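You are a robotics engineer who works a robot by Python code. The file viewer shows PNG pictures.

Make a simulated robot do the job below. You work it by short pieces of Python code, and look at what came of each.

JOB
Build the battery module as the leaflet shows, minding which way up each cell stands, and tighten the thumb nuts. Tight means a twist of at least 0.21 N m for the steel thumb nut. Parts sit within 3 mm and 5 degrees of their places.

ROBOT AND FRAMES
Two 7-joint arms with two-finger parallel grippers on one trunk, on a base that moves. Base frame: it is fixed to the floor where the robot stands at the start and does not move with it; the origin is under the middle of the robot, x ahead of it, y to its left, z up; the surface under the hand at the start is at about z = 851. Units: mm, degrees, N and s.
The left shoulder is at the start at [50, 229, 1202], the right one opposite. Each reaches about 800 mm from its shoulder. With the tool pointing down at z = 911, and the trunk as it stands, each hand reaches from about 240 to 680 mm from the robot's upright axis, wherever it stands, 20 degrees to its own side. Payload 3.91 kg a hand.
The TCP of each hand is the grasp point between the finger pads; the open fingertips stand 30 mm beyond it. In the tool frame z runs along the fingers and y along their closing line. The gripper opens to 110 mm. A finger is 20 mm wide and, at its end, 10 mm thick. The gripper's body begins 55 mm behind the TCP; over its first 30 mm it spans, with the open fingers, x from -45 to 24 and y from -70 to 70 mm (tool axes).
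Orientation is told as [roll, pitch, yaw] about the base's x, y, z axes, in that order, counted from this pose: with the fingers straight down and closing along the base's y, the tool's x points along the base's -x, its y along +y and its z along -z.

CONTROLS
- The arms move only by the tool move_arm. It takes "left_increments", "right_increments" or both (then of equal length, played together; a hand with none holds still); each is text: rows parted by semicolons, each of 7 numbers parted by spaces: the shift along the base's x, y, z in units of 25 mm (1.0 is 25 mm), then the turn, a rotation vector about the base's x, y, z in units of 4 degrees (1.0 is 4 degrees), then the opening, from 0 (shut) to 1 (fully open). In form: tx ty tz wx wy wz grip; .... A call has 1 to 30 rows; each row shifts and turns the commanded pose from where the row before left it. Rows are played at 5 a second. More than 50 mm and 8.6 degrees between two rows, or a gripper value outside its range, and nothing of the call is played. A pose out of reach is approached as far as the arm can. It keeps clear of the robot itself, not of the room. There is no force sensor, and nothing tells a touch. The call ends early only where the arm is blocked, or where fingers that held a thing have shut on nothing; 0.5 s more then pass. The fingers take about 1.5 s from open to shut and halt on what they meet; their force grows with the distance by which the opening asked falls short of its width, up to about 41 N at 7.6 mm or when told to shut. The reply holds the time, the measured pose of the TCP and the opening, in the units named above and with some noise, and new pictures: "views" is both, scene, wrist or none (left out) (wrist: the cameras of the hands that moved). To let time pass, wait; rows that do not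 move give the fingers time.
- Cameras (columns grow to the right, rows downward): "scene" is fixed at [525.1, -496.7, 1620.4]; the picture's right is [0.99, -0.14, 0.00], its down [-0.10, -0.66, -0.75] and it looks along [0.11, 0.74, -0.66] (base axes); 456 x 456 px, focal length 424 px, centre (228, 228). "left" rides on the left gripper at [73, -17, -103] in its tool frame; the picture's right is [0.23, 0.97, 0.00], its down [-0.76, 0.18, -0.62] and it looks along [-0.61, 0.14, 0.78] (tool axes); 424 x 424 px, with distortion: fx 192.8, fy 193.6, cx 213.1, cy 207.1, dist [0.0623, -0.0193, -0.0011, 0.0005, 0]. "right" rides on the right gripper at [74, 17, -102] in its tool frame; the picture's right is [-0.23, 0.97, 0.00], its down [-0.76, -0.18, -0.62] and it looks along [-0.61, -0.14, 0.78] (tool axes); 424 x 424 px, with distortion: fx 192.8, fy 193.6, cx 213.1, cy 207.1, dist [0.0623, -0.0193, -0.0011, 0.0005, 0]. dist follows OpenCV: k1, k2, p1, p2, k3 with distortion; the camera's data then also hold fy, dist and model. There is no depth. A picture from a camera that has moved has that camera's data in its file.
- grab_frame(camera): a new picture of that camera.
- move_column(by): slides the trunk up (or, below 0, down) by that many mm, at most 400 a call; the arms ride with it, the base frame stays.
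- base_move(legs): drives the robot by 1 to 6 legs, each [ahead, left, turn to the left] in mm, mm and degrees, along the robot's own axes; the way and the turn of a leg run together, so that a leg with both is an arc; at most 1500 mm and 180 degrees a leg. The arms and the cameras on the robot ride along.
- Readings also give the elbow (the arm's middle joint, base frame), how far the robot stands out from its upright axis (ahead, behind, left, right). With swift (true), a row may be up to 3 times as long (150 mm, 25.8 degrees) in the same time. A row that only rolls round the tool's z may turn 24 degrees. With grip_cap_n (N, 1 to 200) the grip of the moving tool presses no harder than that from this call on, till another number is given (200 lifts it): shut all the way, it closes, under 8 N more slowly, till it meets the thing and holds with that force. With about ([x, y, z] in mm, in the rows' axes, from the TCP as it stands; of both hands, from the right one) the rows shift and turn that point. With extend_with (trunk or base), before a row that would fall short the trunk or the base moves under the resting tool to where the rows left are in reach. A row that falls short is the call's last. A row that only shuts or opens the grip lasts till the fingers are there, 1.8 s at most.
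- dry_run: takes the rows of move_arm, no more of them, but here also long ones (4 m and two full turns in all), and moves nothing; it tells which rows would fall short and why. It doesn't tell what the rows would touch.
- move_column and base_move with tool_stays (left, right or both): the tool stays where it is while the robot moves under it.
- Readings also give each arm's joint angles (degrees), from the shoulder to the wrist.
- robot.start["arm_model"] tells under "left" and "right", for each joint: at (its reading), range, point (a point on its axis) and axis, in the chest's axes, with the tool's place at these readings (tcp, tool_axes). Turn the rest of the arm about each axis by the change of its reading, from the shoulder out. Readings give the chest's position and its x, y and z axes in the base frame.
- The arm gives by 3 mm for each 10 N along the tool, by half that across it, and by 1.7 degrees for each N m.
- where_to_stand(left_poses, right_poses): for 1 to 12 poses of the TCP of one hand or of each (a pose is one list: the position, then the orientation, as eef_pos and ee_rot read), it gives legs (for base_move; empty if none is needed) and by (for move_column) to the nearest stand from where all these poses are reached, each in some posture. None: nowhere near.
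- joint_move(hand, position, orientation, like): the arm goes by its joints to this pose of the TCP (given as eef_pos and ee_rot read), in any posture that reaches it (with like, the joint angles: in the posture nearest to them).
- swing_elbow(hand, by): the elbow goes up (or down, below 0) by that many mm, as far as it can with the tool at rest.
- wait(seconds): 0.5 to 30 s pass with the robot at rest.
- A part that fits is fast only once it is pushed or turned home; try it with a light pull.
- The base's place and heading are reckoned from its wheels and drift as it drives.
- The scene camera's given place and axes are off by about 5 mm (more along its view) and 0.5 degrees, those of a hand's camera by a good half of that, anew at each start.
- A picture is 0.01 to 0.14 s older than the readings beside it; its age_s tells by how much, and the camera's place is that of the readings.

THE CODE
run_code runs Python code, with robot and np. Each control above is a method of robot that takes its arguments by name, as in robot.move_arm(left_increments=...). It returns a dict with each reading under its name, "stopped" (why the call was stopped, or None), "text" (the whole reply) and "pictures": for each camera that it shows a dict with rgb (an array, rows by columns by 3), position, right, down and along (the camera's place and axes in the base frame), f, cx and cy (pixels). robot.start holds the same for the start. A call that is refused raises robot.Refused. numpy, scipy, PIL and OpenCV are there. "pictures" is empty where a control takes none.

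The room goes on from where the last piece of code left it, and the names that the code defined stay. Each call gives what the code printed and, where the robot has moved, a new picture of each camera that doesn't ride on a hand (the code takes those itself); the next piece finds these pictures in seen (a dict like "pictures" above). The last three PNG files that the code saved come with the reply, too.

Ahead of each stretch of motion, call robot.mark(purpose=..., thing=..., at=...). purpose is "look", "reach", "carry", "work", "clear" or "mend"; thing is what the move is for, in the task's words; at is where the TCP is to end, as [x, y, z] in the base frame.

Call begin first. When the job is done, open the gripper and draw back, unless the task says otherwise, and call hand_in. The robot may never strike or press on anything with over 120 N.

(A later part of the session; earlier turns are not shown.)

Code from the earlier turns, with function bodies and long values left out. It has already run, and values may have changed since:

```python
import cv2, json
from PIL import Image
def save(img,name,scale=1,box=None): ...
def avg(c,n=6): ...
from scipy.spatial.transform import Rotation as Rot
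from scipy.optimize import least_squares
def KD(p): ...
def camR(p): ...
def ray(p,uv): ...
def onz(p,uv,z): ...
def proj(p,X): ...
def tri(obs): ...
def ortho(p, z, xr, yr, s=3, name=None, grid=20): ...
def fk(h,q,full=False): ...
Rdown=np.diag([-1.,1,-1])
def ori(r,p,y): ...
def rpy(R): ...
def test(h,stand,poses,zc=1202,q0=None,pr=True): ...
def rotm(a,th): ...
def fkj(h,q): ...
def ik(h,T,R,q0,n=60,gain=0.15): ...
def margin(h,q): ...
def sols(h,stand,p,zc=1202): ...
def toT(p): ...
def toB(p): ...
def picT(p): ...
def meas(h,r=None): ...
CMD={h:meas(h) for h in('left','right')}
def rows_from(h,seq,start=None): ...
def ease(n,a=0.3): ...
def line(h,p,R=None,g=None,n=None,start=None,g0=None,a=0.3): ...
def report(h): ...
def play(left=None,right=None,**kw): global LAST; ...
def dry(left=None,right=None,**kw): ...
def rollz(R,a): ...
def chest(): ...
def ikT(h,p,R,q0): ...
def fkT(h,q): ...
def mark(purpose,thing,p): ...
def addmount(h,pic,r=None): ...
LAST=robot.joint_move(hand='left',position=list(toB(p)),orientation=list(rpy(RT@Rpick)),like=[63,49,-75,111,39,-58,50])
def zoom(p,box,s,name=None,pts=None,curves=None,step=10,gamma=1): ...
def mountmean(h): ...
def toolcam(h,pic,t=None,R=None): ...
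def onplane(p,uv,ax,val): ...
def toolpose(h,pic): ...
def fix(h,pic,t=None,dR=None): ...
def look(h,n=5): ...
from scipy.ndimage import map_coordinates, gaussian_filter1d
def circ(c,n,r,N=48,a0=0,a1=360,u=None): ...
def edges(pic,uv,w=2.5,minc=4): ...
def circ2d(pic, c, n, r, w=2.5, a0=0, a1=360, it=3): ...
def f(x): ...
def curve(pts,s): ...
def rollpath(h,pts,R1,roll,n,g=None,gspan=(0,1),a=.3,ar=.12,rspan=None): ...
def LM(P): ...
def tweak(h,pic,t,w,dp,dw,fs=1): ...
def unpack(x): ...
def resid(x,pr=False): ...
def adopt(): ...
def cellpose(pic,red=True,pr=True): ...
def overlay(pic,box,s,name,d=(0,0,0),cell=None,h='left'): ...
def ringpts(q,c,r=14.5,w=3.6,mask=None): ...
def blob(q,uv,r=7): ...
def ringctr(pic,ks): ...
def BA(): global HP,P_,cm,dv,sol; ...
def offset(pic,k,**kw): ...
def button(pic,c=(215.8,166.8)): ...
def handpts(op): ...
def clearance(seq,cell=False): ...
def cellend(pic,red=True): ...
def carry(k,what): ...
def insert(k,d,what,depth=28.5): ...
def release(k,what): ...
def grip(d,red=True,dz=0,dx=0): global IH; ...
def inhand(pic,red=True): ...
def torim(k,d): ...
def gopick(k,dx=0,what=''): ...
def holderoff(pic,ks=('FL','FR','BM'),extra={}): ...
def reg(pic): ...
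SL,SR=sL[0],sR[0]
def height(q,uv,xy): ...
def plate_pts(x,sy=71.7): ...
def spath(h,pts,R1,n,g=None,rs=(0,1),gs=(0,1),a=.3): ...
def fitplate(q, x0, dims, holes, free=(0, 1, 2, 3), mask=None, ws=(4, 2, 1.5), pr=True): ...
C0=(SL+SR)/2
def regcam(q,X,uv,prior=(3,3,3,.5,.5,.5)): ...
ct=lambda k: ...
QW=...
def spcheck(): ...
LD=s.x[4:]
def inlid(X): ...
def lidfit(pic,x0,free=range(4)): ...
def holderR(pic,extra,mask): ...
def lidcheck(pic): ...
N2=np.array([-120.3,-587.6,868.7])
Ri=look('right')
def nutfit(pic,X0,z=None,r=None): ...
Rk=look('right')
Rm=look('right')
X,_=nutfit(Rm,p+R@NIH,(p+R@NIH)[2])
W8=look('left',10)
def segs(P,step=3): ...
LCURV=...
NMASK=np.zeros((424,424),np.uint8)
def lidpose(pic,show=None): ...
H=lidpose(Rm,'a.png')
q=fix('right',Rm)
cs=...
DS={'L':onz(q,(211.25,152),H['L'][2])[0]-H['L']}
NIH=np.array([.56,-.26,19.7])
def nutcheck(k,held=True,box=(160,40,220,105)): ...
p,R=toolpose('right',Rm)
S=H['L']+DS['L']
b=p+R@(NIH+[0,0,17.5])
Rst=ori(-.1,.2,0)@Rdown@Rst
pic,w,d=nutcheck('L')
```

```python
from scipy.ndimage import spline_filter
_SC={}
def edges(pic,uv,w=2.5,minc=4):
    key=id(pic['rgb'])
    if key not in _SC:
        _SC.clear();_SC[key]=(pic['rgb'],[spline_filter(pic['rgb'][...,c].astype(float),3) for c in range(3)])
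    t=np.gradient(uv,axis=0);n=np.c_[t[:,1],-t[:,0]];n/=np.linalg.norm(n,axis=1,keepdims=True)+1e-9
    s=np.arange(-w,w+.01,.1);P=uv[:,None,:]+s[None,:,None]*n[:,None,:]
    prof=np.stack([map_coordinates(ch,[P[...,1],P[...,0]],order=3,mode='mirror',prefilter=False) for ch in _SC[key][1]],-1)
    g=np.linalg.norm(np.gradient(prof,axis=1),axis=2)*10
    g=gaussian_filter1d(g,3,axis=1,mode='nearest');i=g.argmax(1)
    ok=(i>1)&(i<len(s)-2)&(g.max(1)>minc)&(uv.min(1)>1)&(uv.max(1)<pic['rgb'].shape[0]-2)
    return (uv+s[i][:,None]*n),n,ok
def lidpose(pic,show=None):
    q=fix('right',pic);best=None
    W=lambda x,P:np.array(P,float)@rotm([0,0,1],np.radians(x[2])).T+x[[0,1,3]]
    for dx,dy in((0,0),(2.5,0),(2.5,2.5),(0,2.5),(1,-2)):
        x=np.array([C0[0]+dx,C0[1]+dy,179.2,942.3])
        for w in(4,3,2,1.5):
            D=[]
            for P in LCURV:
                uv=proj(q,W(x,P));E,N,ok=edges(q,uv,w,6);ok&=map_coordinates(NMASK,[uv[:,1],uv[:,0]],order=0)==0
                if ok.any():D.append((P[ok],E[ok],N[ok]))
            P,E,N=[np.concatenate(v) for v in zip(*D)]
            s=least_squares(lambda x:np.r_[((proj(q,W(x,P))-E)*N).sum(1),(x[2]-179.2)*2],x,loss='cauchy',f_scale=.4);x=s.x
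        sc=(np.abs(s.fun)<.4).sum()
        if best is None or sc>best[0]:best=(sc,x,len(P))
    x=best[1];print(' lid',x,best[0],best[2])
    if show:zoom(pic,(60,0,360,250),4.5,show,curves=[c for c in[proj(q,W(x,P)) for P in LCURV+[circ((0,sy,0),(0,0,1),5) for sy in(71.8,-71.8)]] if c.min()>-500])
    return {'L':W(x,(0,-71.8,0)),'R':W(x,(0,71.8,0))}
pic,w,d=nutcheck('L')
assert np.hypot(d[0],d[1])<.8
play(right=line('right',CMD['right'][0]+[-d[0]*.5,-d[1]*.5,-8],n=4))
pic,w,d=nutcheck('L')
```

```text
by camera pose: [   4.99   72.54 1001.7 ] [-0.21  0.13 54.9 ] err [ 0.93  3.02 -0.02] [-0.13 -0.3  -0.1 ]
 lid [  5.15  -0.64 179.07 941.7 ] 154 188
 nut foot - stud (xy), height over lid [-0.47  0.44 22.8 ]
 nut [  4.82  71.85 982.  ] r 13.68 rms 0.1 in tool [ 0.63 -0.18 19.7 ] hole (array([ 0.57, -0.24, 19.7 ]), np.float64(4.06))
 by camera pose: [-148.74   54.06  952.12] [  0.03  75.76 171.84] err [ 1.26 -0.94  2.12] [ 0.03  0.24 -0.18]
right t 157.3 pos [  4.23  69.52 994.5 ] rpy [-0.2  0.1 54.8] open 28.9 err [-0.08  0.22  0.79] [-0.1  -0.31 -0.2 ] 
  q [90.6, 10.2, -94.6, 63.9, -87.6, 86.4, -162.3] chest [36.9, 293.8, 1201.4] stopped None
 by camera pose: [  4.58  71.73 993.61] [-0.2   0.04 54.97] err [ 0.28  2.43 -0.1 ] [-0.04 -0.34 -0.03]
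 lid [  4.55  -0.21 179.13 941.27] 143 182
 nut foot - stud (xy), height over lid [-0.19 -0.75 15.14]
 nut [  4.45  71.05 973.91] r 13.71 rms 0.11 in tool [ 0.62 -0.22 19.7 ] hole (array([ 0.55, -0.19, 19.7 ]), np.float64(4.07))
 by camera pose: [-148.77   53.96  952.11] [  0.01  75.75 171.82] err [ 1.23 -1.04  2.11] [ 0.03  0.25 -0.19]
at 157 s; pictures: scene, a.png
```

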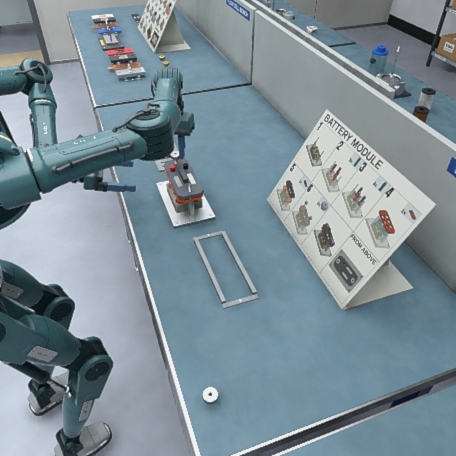

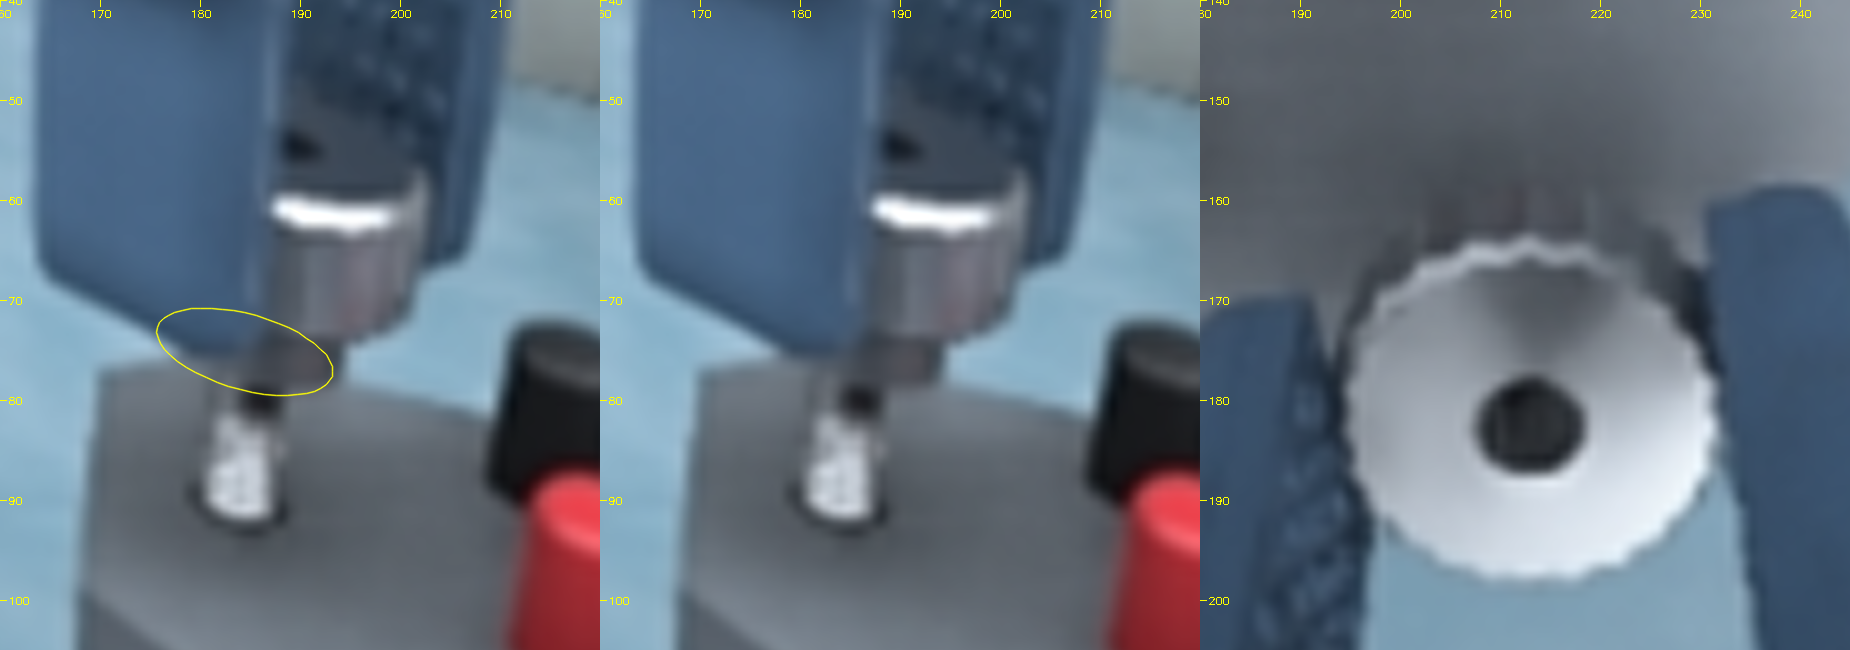

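```python
h0=d[2]
play(right=line('right',CMD['right'][0]+[0,.3,-7],n=3))
pic,w,d=nutcheck('L')
if h0-d[2]>5.8:
    play(right=line('right',CMD['right'][0]+[0,0,-6],n=3))
    pic,w,d=nutcheck('L')
```

```text
right t 158.2 pos [  3.24  70.65 984.9 ] rpy [-0.2  0.2 54.8] open 28.9 err [-1.07  1.05 -1.81] [-0.18 -0.25 -0.2 ] 
  q [89.9, 10.1, -95.0, 63.9, -88.0, 85.7, -162.2] chest [36.9, 293.8, 1201.4] stopped None
 by camera pose: [  2.34  72.93 985.43] [-0.21  0.11 54.89] err [-1.97  3.33 -1.29] [-0.11 -0.31 -0.11]
 lid [  2.94   0.62 179.02 940.9 ] 134 175
 nut foot - stud (xy), height over lid [-0.98 -0.42  7.33]
 nut [  2.23  72.22 965.73] r 13.74 rms 0.11 in tool [ 0.61 -0.25 19.7 ] hole (array([ 0.66, -0.22, 19.7 ]), np.float64(4.17))
 by camera pose: [-148.78   53.96  952.11] [  0.02  75.75 171.83] err [ 1.22 -1.04  2.11] [ 0.03  0.25 -0.19]
right t 159.2 pos [  3.83  70.53 983.5 ] rpy [-0.2  0.2 54.8] open 28.9 err [-0.48  0.93  2.79] [-0.18 -0.25 -0.2 ] 
  q [89.6, 9.7, -95.0, 63.2, -88.1, 85.6, -162.6] chest [36.3, 292.6, 1201.2] stopped None
 by camera pose: [  4.53  72.29 983.43] [-0.25  0.11 54.96] err [0.23 2.69 2.72] [-0.13 -0.34 -0.04]
 lid [  4.69  -0.28 179.14 941.03] 129 174
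 nut foot - stud (xy), height over lid [-0.35 -0.18  5.2 ]
 nut [  4.42  71.64 963.73] r 13.71 rms 0.11 in tool [ 0.56 -0.19 19.7 ] hole (array([ 0.36, -0.33, 19.7 ]), np.float64(3.91))
 by camera pose: [-149.29   53.53  952.47] [ -0.16  75.81 171.65] err [ 0.71 -1.47  2.47] [ 0.07  0.19 -0.19]
at 159 s; pictures: scene, a.png
```

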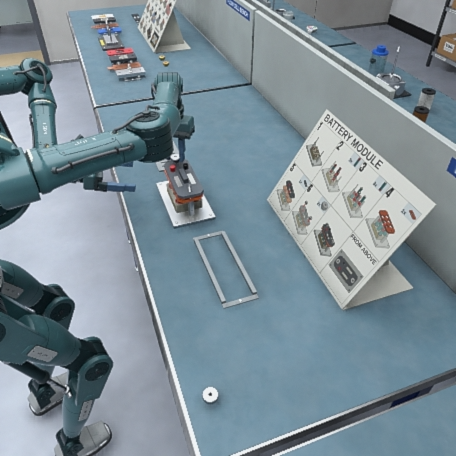

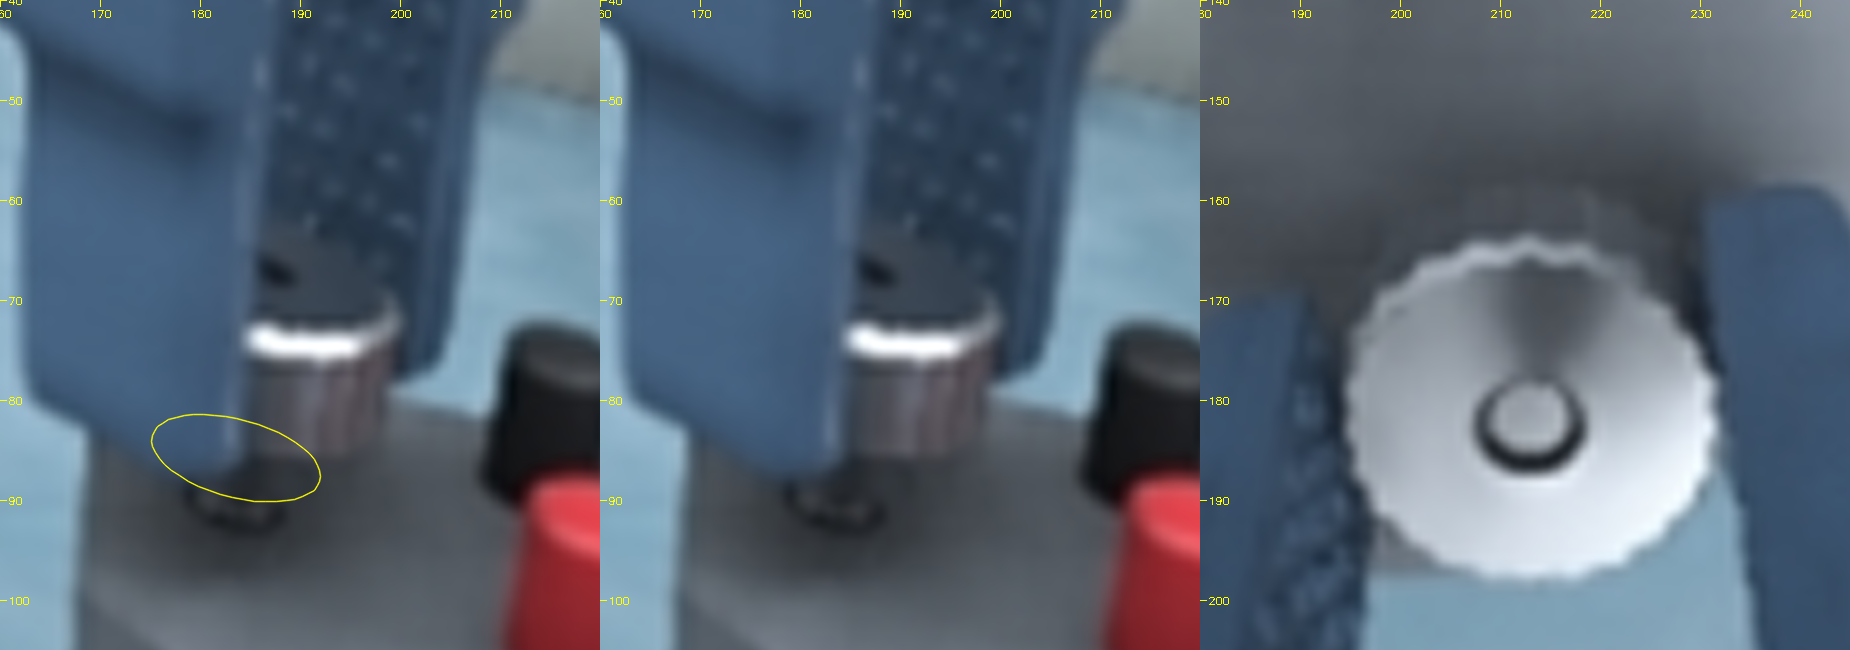

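```python
def rollseq(deg,g,dz=0,rate=22,start=None,a=.15):
    p0,R0_=start or CMD['right'];n=max(2,int(np.ceil(abs(deg)/rate/(1-a))))
    return [(p0+[0,0,dz*s],rollz(R0_,deg*s),g) for s in ease(n,a)]
mark('work','screw down the first thumb nut',CMD['right'][0])
play(right=rollseq(328,0),grip_cap_n=20)
pic,w,d=nutcheck('L')
```

```text
right t 163.1 pos [  4.41  70.4  982.8 ] rpy [ 0.2  0.2 87.3] open 29.3 err [0.11 0.8  2.09] [-0.09  0.01  0.3 ] 
  q [94.1, 9.2, -102.6, 63.2, -80.8, 81.4, 164.4] chest [36.4, 293.2, 1196.6] stopped None
 by camera pose: [  4.17  71.4  982.37] [ 0.13  0.15 87.42] err [-0.14  1.8   1.66] [-0.04 -0.06  0.42]
 lid [  4.33  -0.61 179.25 941.02] 114 148
 nut foot - stud (xy), height over lid [-0.05 -0.65  4.15]
 nut [  4.38  71.08 962.67] r 13.79 rms 0.15 in tool [ 0.26 -0.27 19.7 ] hole (array([ 0.41, -0.26, 19.7 ]), np.float64(4.23))
 by camera pose: [-149.04   53.8   952.56] [ -0.13  75.8  171.7 ] err [ 0.96 -1.2   2.56] [ 0.06  0.2  -0.17]
at 163 s; pictures: scene, a.png
```

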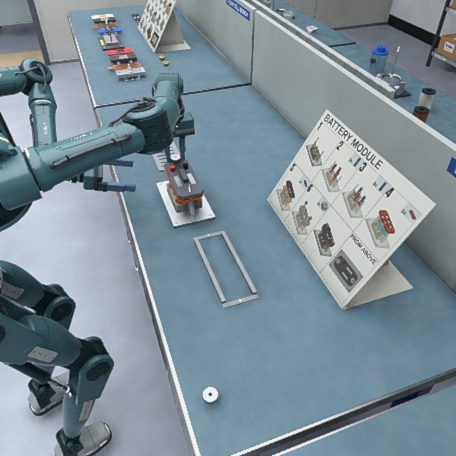

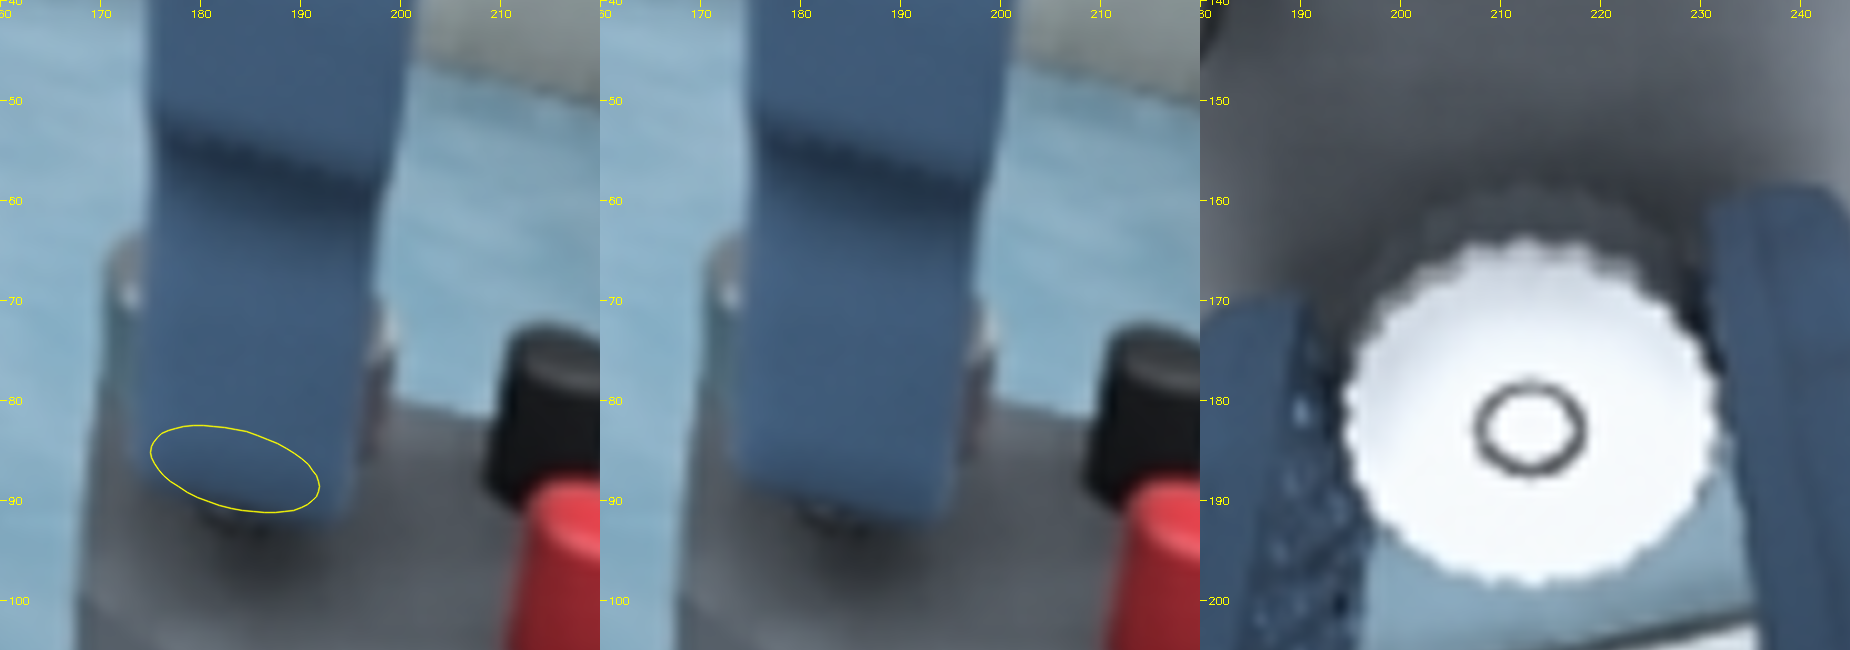

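```python
OP=38/110
def rewind(deg=328):
    play(right=[(CMD['right'][0],CMD['right'][1],OP)]+rollseq(-deg,OP,rate=23.5,a=.12))
rewind()
pic,w,d=nutcheck('L',False)
```

```text
right t 167.2 pos [  4.58  71.19 980.9 ] rpy [-0.2  0.2 55.5] open 37.9 err [0.27 1.59 0.19] [-0.18 -0.25  0.5 ] 
  q [89.5, 9.8, -94.5, 63.2, -88.6, 85.9, -163.1] chest [36.8, 293.6, 1196.6] stopped None
 by camera pose: [  4.68  72.99 981.36] [-0.25  0.17 55.49] err [0.38 3.39 0.64] [-0.18 -0.31  0.49]
 lid [  4.26  -0.43 179.11 942.32] 132 167
 nut foot - stud (xy), height over lid [0.17 0.63 1.84]
 by camera pose: [-148.75   53.98  952.12] [ -0.01  75.76 171.81] err [ 1.25 -1.02  2.12] [ 0.04  0.24 -0.18]
at 167 s; pictures: scene, a.png
```

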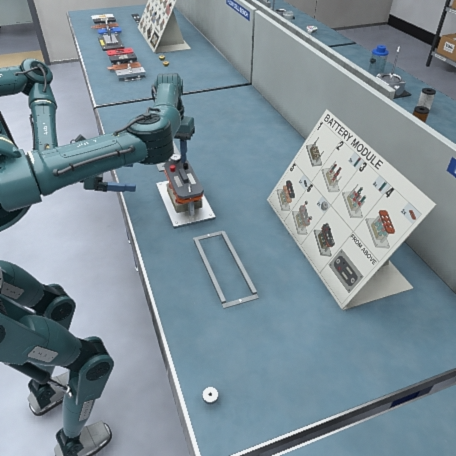

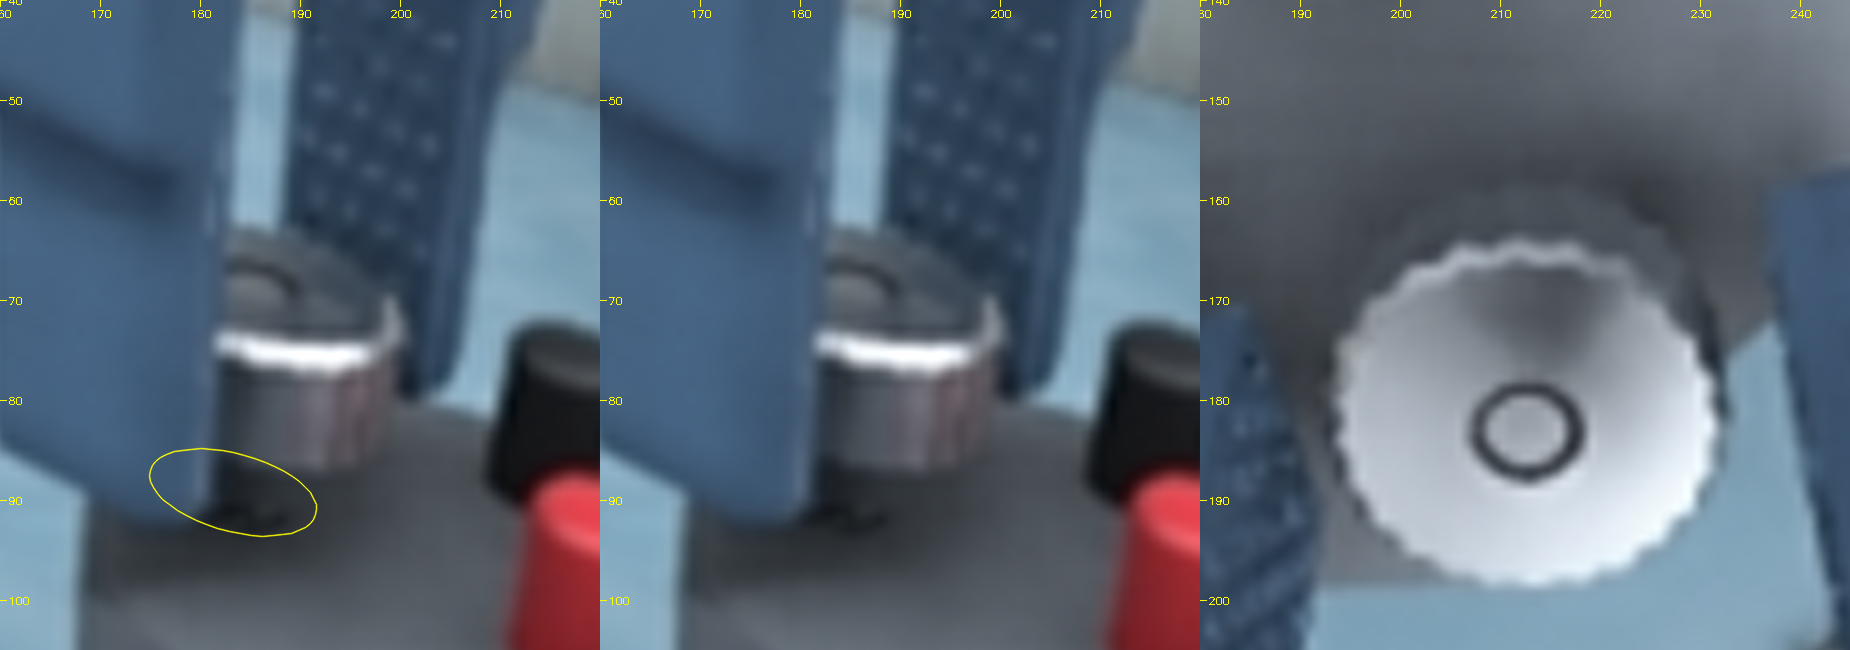

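```python
def yawerr():
    pic=picT(avg('right',1));p,R=toolpose('right',pic);p2,R2_=meas('right')
    return np.mean([np.degrees(Rot.from_matrix(r@CMD['right'][1].T).as_rotvec())[2] for r in(R,R2_)])
def stroke(deg,close=True,rate=22):
    play(right=([(CMD['right'][0],CMD['right'][1],0)] if close else [])+rollseq(deg,0,rate=rate))
    e=yawerr();print('  yaw lag',round(e,2));return e
TURN=328
e=stroke(328);TURN+=328;P2=look('right')
if e<.75 and not LAST['stopped']:
    rewind();Wa=look('left',8)
    e=stroke(328);TURN+=328
P3=look('right');print(TURN)
Image.fromarray(np.hstack([zoom(P2,(180,140,245,205),9),zoom(P3,(180,140,245,205),9),zoom(Wa if TURN>700 else look('left'),(160,40,220,105),9,gamma=.6)])).save('a.png')
```

```text
right t 172.1 pos [  3.34  71.14 979.2 ] rpy [ 0.2 -0.1 87. ] open 29.1 err [-0.96  1.54 -1.51] [ 0.21 -0.01 -0.  ] 
  q [93.2, 9.5, -101.5, 63.5, -82.1, 81.6, 165.1] chest [37.1, 293.3, 1198.1] stopped None
  yaw lag 0.0
 by camera pose: [  4.47  72.93 978.66] [ 0.13 -0.08 87.01] err [ 0.16  3.33 -2.05] [ 0.18 -0.07  0.01]
right t 176.1 pos [  3.14  70.67 979.3 ] rpy [-0.1 -0.  55.4] open 38.0 err [-1.16  1.07 -1.41] [ 0.04 -0.28  0.4 ] 
  q [89.2, 9.9, -94.2, 63.5, -88.8, 85.9, -162.9] chest [36.9, 292.9, 1198.1] stopped None
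 by camera pose: [-148.75   53.98  952.12] [ -0.01  75.76 171.81] err [ 1.25 -1.02  2.12] [ 0.04  0.23 -0.18]
right t 181.2 pos [  4.54  69.56 977.7 ] rpy [ 0.1  0.  87.3] open 28.8 err [ 0.24 -0.04 -3.01] [ 0.11 -0.1   0.3 ] 
  q [92.2, 9.7, -100.9, 63.6, -83.2, 81.6, 164.9] chest [36.5, 293.8, 1202.7] stopped None
  yaw lag 0.28
 by camera pose: [  3.85  72.55 979.66] [ 0.24 -0.03 87.27] err [-0.45  2.95 -1.05] [0.14 0.04 0.27]
984
at 181 s; pictures: scene, a.png
```

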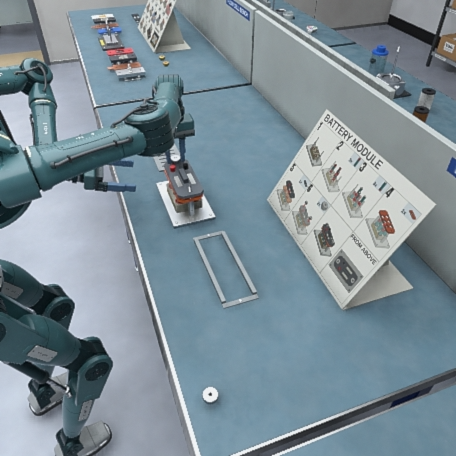

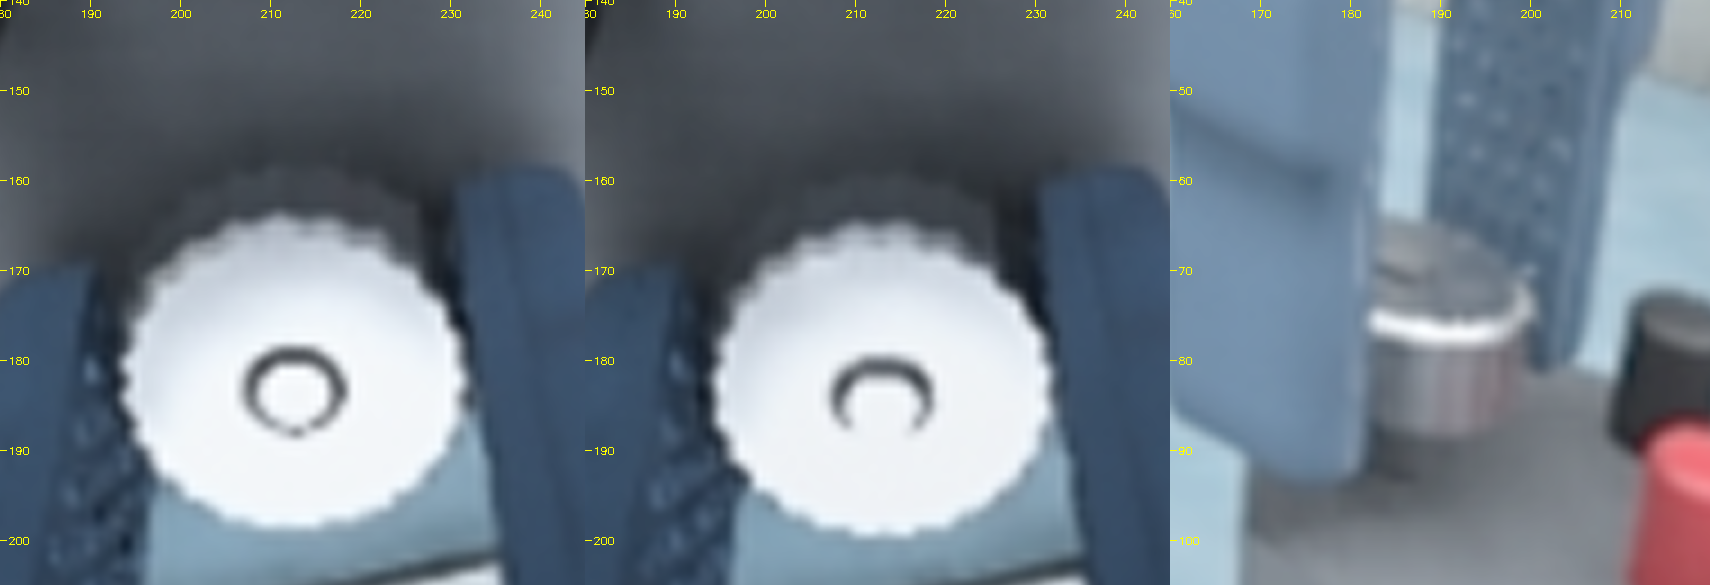

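```python
def knurl(pic,N=None):
    q=fix('right',pic);p,R=toolpose('right',pic);X=p+R@np.array([.5,-.25,19.]);rr=13.9
    for w in(4,2,1.5):
        c=circ2d(q,X,R[:,2],rr,w);X=q['position']+ray(q,c[0])[0]*np.linalg.norm(X-q['position']);rr*=c[1]
    th=np.radians(np.arange(0,360,1.));rs=rr+np.linspace(-1.1,1.1,9)
    P=X+rs[:,None,None]*(np.cos(th)[:,None]*R[:,0]+np.sin(th)[:,None]*R[:,1])[None]
    uv=proj(q,P.reshape(-1,3));v=map_coordinates(pic['rgb'].astype(float).mean(2),[uv[:,1],uv[:,0]],order=3).reshape(9,-1).mean(0)
    v=v-gaussian_filter1d(v,8,mode='wrap');F=np.fft.rfft(v)
    if N is None: print(np.abs(F[16:32]).round());N=16+np.abs(F[16:32]).argmax();print('lobes',N)
    return round(float((-np.degrees(np.angle(F[N]))/N)%(360/N)),2),round(float(np.abs(F[N])))
print([knurl(p) for p in(Rk,Rm)],knurl(pic,24),knurl(P2,24),knurl(P3,24))
def chamferrow(w,cols=(187,193),rows=(68,86)):
    g=w['rgb'].astype(float).mean(2)[rows[0]:rows[1],cols[0]:cols[1]].mean(1);g=np.maximum(g-(g.max()*.5+np.median(g)*.5),0)
    r=w['rgb'].astype(float);r=(r[...,0]-r[...,1])[82:114,206:232];r=np.maximum(r-30,0);ref=(r.sum(1)*np.arange(82,114)).sum()/r.sum()
    return (g*np.arange(*rows)).sum()/g.sum(),ref
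rewind();Wb=look('left',8);P4=look('right');print(knurl(P4,24))
print([np.round(chamferrow(x),2) for x in(w,Wa,Wb)])
Image.fromarray(np.hstack([zoom(x,(165,55,215,105),11,gamma=.55) for x in(w,Wa,Wb)])).save('a.png')
```

```text
[  55.   69.  102.   93.  254.  232.  220.  190. 2172.  170.   92.  288.   34.  232.   77.   95.]
lobes 24
[ 231.   64.  118.   92.  281.  309.  412.  392. 1079.  407.  116.   69.   68.   68.   92.   31.]
lobes 24
[(12.81, 2172), (13.05, 1079)] (10.37, 1265) (9.1, 1919) (4.29, 2043)
right t 185.9 pos [  4.1   70.88 979.6 ] rpy [-0.1 -0.1 55.4] open 38.0 err [-0.2   1.28 -1.11] [ 0.13 -0.34  0.4 ] 
  q [88.7, 9.8, -94.4, 63.3, -89.2, 85.2, -162.8] chest [36.2, 293.3, 1202.3] stopped None
 by camera pose: [-148.76   53.98  952.12] [ -0.01  75.76 171.8 ] err [ 1.24 -1.02  2.12] [ 0.04  0.24 -0.18]
 by camera pose: [  4.55  72.2  978.8 ] [-0.16 -0.12 55.32] err [ 0.24  2.6  -1.91] [ 0.1  -0.4   0.32]
(2.61, 935)
[array([75.45, 96.95]), array([76.76, 96.91]), array([78.29, 96.89])]
at 186 s; pictures: scene, a.png
```

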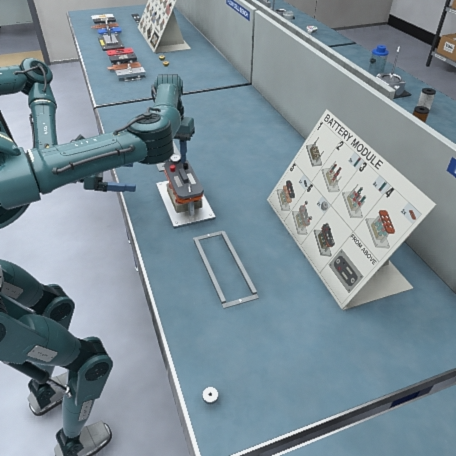

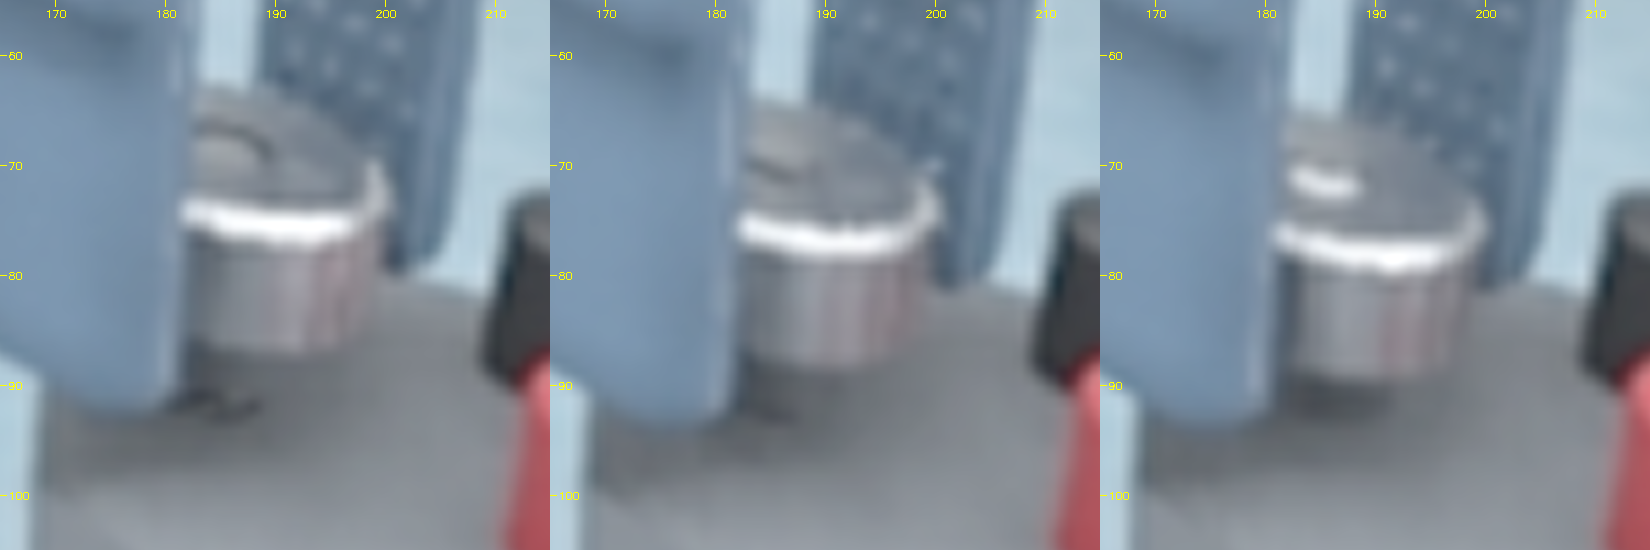

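```python
def creep(ph0,steps,first=True):
    global TURN
    for i,a in enumerate(steps):
        e=stroke(a,close=(first and i==0),rate=18);TURN+=a
        P=look('right');ph=knurl(P,24)[0];dp=(ph-ph0+7.5)%15-7.5;print('  turned',TURN,'knurl shift',round(dp,2));ph0=ph
        if e>.75 or abs(dp)>2.5 or LAST['stopped']:break
    return P,ph,e
P,ph,e=creep(2.61,[82]*4)
zoom(P,(170,140,255,215),10,'a.png');
```

```text
right t 188.3 pos [  5.73  70.84 979.1 ] rpy [ -0.4  -0.1 -26.9] open 28.8 err [ 1.43  1.24 -1.61] [-0.3  -0.11  0.1 ] 
  q [89.9, 9.6, -96.5, 62.7, -87.0, 84.6, -81.3] chest [36.7, 292.8, 1200.4] stopped None
  yaw lag 0.19
 by camera pose: [  5.38  70.92 978.76] [ -0.44  -0.02 -26.72] err [ 1.07  1.32 -1.95] [-0.3  -0.02  0.28]
  turned 1066 knurl shift -0.45
right t 190.0 pos [  3.27  69.83 979.3 ] rpy [  -0.3   -0.4 -109. ] open 28.8 err [-1.03  0.23 -1.41] [-0.18  0.21 -0.  ] 
  q [90.2, 9.8, -97.0, 63.2, -86.4, 84.3, 1.1] chest [36.9, 293.1, 1200.4] stopped None
  yaw lag 0.07
 by camera pose: [  3.44  69.53 978.63] [  -0.4    -0.39 -108.87] err [-0.87 -0.07 -2.08] [-0.14  0.31  0.13]
  turned 1148 knurl shift -0.44
right t 191.6 pos [  3.19  69.44 979.4 ] rpy [  0.   -0.6 169.4] open 28.8 err [-1.12 -0.16 -1.31] [0.21 0.39 0.4 ] 
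  q [90.5, 9.8, -97.7, 63.3, -85.5, 83.5, 82.7] chest [36.6, 293.1, 1200.4] stopped None
  yaw lag 0.37
 by camera pose: [  1.5   70.73 978.89] [ -0.04  -0.6  169.35] err [-2.8   1.13 -1.82] [0.25 0.38 0.35]
  turned 1230 knurl shift -0.46
right t 193.2 pos [  3.66  71.18 978.  ] rpy [ 0.  -0.3 87.2] open 28.5 err [-0.65  1.58 -2.71] [ 0.4  -0.22  0.2 ] 
  q [91.3, 9.8, -99.6, 63.6, -84.6, 81.9, 165.1] chest [36.9, 292.8, 1204.1] stopped None
  yaw lag 0.23
 by camera pose: [  3.78  73.57 977.89] [ 0.01 -0.38 87.26] err [-0.52  3.97 -2.82] [ 0.48 -0.21  0.25]
  turned 1312 knurl shift -0.25
at 193 s; pictures: scene, a.png
```

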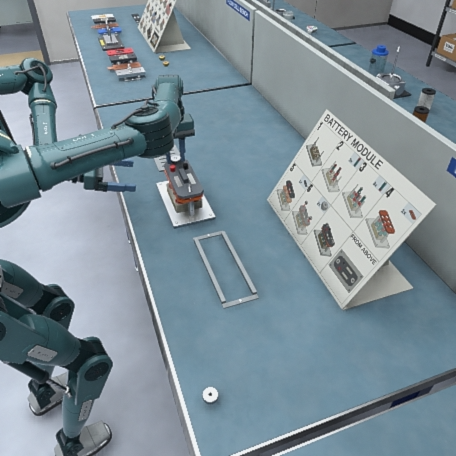

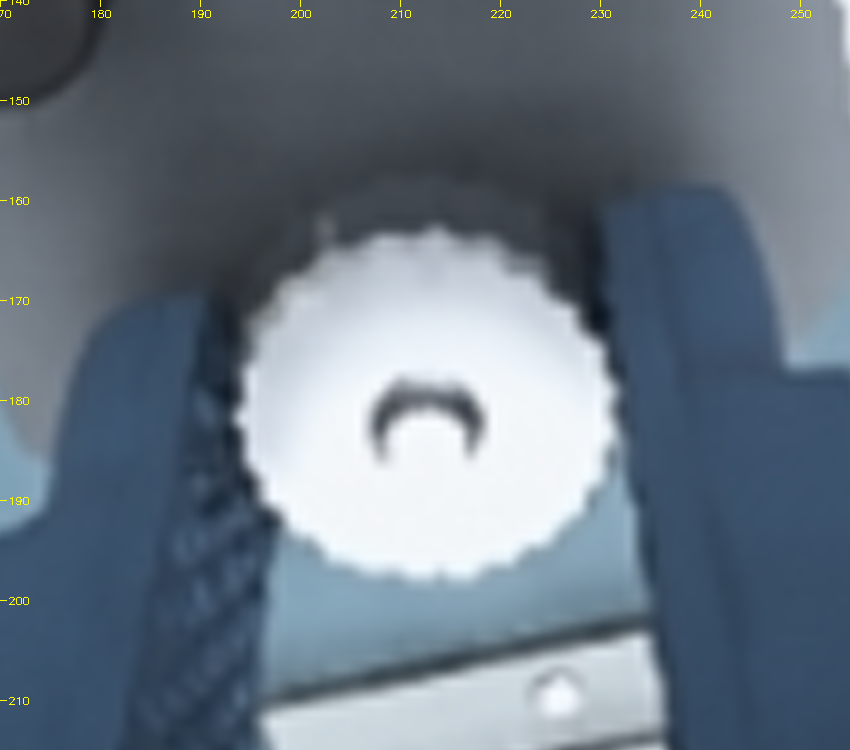

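```python
def rewind(deg=328,dz=0,dxy=(0,0)):
    p,R=CMD['right'];s=[(p,R,OP)]+rollseq(-deg,OP,rate=23.5,a=.12)
    s[-1]=(p+[dxy[0],dxy[1],dz],s[-1][1],OP)
    play(right=s)
rewind(dz=-2);Wc=look('left',8);P5=look('right');ph=knurl(P5,24)[0];print(ph,chamferrow(Wc))
P,ph,e=creep(ph,[97,82,82,67])
Image.fromarray(np.hstack([zoom(P,(170,140,255,215),10),zoom(Wc,(160,40,220,115),10,gamma=.55)])).save('a.png')
```

```text
right t 197.2 pos [  3.63  71.08 978.3 ] rpy [-0.3  0.2 55.5] open 37.5 err [-0.67  1.48 -0.41] [-0.23 -0.33  0.5 ] 
  q [88.4, 9.7, -94.4, 63.2, -89.6, 85.3, -162.9] chest [36.7, 292.3, 1204.1] stopped None
 by camera pose: [-148.76   53.98  952.11] [ -0.02  75.75 171.8 ] err [ 1.24 -1.02  2.11] [ 0.04  0.24 -0.18]
 by camera pose: [  3.94  73.45 977.94] [-0.32 -0.04 55.37] err [-0.37  3.85 -0.77] [-0.05 -0.48  0.37]
14.78 (np.float64(79.51425702811245), np.float64(96.8360766847405))
right t 199.9 pos [  4.27  70.23 977.8 ] rpy [ -0.4   0.  -41.9] open 28.6 err [-0.03  0.63 -0.91] [-0.2   0.07  0.1 ] 
  q [89.5, 9.7, -96.1, 63.0, -87.4, 84.6, -66.0] chest [37.1, 293.8, 1202.5] stopped None
  yaw lag 0.13
 by camera pose: [  5.5   69.64 977.55] [ -0.39   0.05 -41.84] err [ 1.2   0.04 -1.16] [-0.15  0.1   0.16]
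  turned 1409 knurl shift -0.2
right t 201.6 pos [  3.98  70.8  977.8 ] rpy [  -0.3   -0.2 -123.6] open 28.8 err [-0.32  1.2  -0.91] [0.1  0.16 0.4 ] 
  q [89.7, 9.8, -96.5, 63.0, -86.9, 84.0, 15.7] chest [36.7, 293.9, 1202.5] stopped None
  yaw lag 0.41
 by camera pose: [  4.07  70.65 977.53] [  -0.34   -0.17 -123.57] err [-0.23  1.06 -1.18] [0.14 0.18 0.43]
  turned 1491 knurl shift 6.15
at 202 s; pictures: scene, a.png
```

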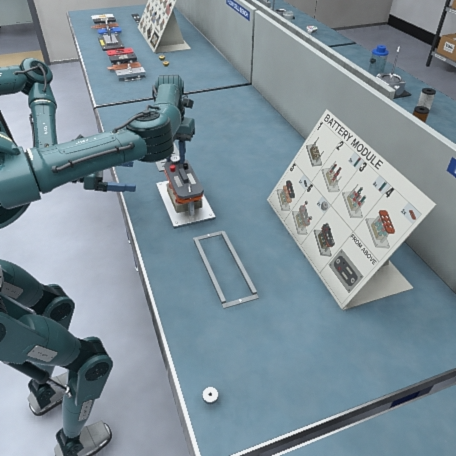

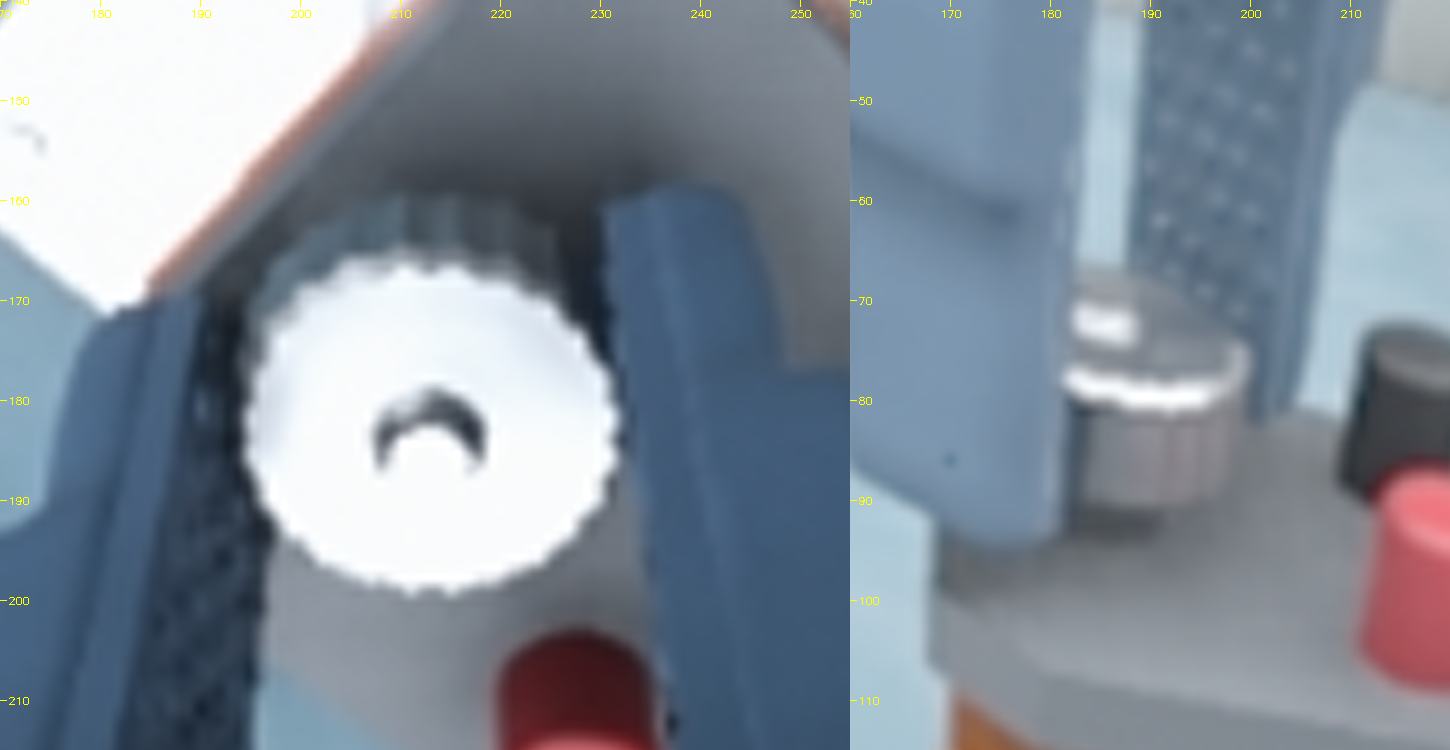

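```python
mark('work','tighten the first thumb nut',CMD['right'][0])
p,R=CMD['right']
play(right=[(p,R,0)]+rollseq(11,0,rate=4),grip_cap_n=200);print('lag',yawerr())
P=look('right');ph2=knurl(P,24)[0];print(ph,ph2,(ph2-ph)%15-15)
zoom(P,(170,140,255,215),10,'a.png');
```

```text
right t 203.1 pos [  3.96  70.7  977.8 ] rpy [  -0.3   -0.1 -133.9] open 28.4 err [-0.34  1.1  -0.91] [0.24 0.09 1.1 ] 
  q [89.7, 9.9, -96.6, 63.1, -86.9, 84.0, 25.9] chest [36.8, 293.8, 1202.5] stopped None
lag 1.1538943249615188
 by camera pose: [  2.52  70.69 977.44] [  -0.41   -0.16 -133.79] err [-1.78  1.09 -1.27] [0.27 0.21 1.21]
5.73 12.87 -7.860000000000001
at 203 s; pictures: scene, a.png
```

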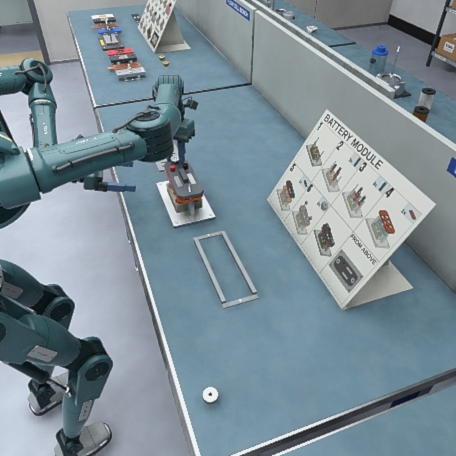

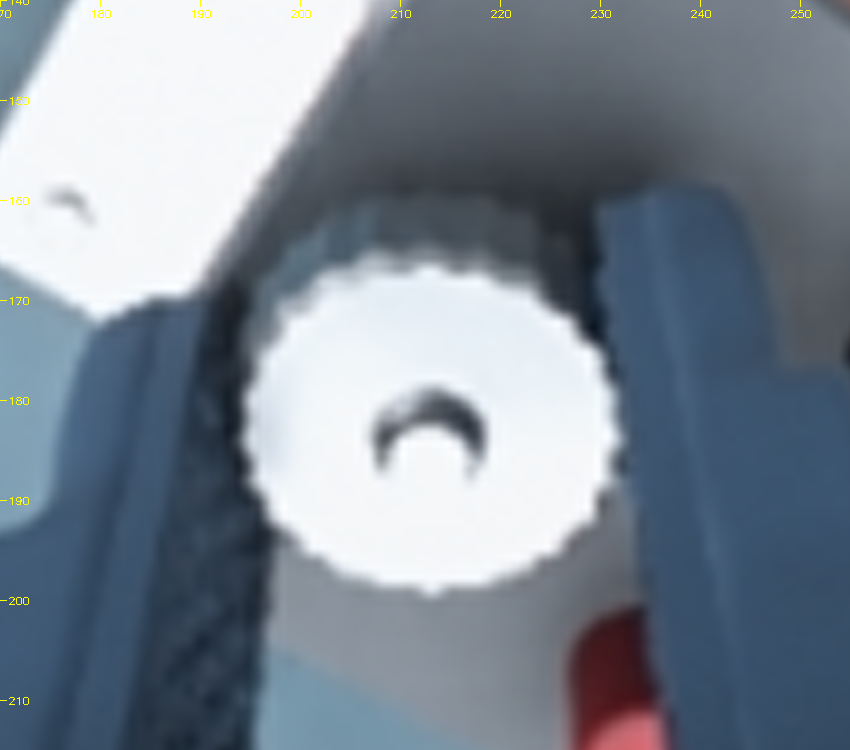

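```python
mark('clear','let go of the first thumb nut',CMD['right'][0])
play(right=[(CMD['right'][0],CMD['right'][1],OP)]);print('lag after release',yawerr())
P=look('right');print('knurl',knurl(P,24))
S4=avg('scene',6);g=S4['rgb'].min(2).astype(float)[380:408,196:224];m=g>200;yy,xx=np.nonzero(m);print('nut 2 in scene',xx.mean()+196,yy.mean()+380,m.sum())
Rn=ori(0,0,-75);p0=CMD['right'][0];t=N2+[1,-2,40]
s=spath('right',[p0+[0,0,40],p0+[0,-20,75],(-80,-430,1030),t+[0,0,55],t],Rn,21,g=44/110,gs=(.3,.35),rs=(.12,.95))
Rst=ori(0,0,55);Rst=ori(-.0,.3,0)@Rdown@Rst
ex=[(N2+[0,0,19],Rn,.4),(N2+[0,0,130],Rn,.4),((0,-73,1020),Rst,.4),((0,-73,980),Rst,.4),((0,-73,980),ori(0,0,-108),.4),((0,-73,980),ori(0,0,87),.4)]
r=robot.dry_run(right_increments=rows_from('right',s+ex));print(r['text']);assert 'every row' in r['text']
mark('reach','second thumb nut',N2+[0,0,19.5]);play(right=s)
Ri=look('right');zoom(Ri,(140,100,290,240),6,'a.png',pts=proj(fix('right',Ri),N2))
W9=look('left',10);zoom(W9,(140,40,350,200),6,'b.png');
```

```text
right t 203.6 pos [  3.94  70.6  977.7 ] rpy [  -0.3   -0.2 -134.9] open 38.3 err [-0.36  1.   -1.01] [0.17 0.15 0.1 ] 
  q [89.7, 9.9, -96.6, 63.1, -86.9, 83.9, 26.9] chest [36.7, 293.8, 1202.5] stopped None
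lag after release 0.10798036256001951
 by camera pose: [  3.25  71.13 977.55] [  -0.37   -0.18 -134.88] err [-1.05  1.53 -1.16] [0.23 0.19 0.12]
knurl (11.61, 2169)
nut 2 in scene 209.8132530120482 393.95180722891564 166
every row is in reach
Traceback (most recent call last):
  File "code86", line 11, in <module>
    mark('reach','second thumb nut',N2+[0,0,19.5]);play(right=s)
                                                   ~~~~^^^^^^^^^
  File "code10", line 32, in play
    LAST=robot.move_arm(**a,**kw)
Refused: row 7 steps farther than a row can; nothing moved
at 204 s; pictures: scene
```

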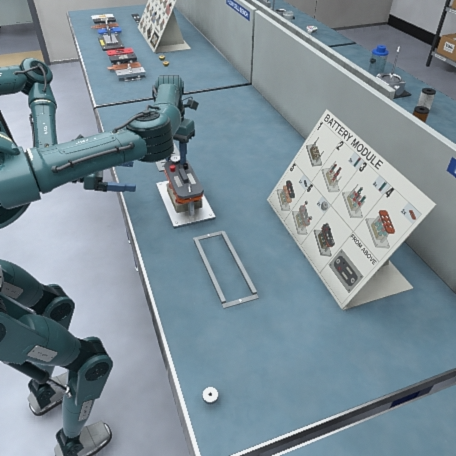

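```python
s=spath('right',[p0+[0,0,40],p0+[0,-20,75],(-80,-430,1030),t+[0,0,55],t],Rn,24,g=44/110,gs=(.3,.33),rs=(.15,.95),a=.27)
print([p.round() for p,R,g in s[:9]])
mark('reach','second thumb nut',N2+[0,0,19.5]);play(right=s)
Ri=look('right');zoom(Ri,(140,100,290,240),6,'a.png',pts=proj(fix('right',Ri),N2))
W9=look('left',10);zoom(W9,(140,40,350,200),6,'b.png')
X,rr=nutfit(Ri,N2,868.7)
```

```text
[array([  4.,  70., 982.]), array([  4.,  69., 992.]), array([   4.,   66., 1008.]), array([   2.,   51., 1025.]), array([  -2.,   23., 1035.]), array([  -8.,  -12., 1040.]), array([ -15.,  -54., 1042.]), array([ -22.,  -96., 1042.]), array([ -29., -138., 1041.])]
right t 208.9 pos [-121.58 -588.58  908.1 ] rpy [ -0.4  -0.1 -74.5] open 44.4 err [-2.28  1.02 -0.6 ] [-0.2   0.36  0.5 ] 
  q [93.9, 112.4, -111.0, 96.4, -93.6, 73.2, -101.7] chest [36.7, 293.8, 1202.1] stopped None
 by camera pose: [-121.27 -587.43  908.19] [ -0.39   0.1  -74.55] err [-1.97  2.17 -0.51] [-0.01  0.4   0.45]
 by camera pose: [-148.75   53.98  952.23] [ -0.02  75.77 171.8 ] err [ 1.25 -1.02  2.23] [ 0.04  0.23 -0.18]
 nut [-120.04 -588.18  868.7 ] r 13.93 rms 0.11 in tool [-1.12  1.25 39.48] hole (array([-1.21,  1.24, 39.48]), np.float64(3.86))
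at 209 s; pictures: scene, a.png, b.png
```

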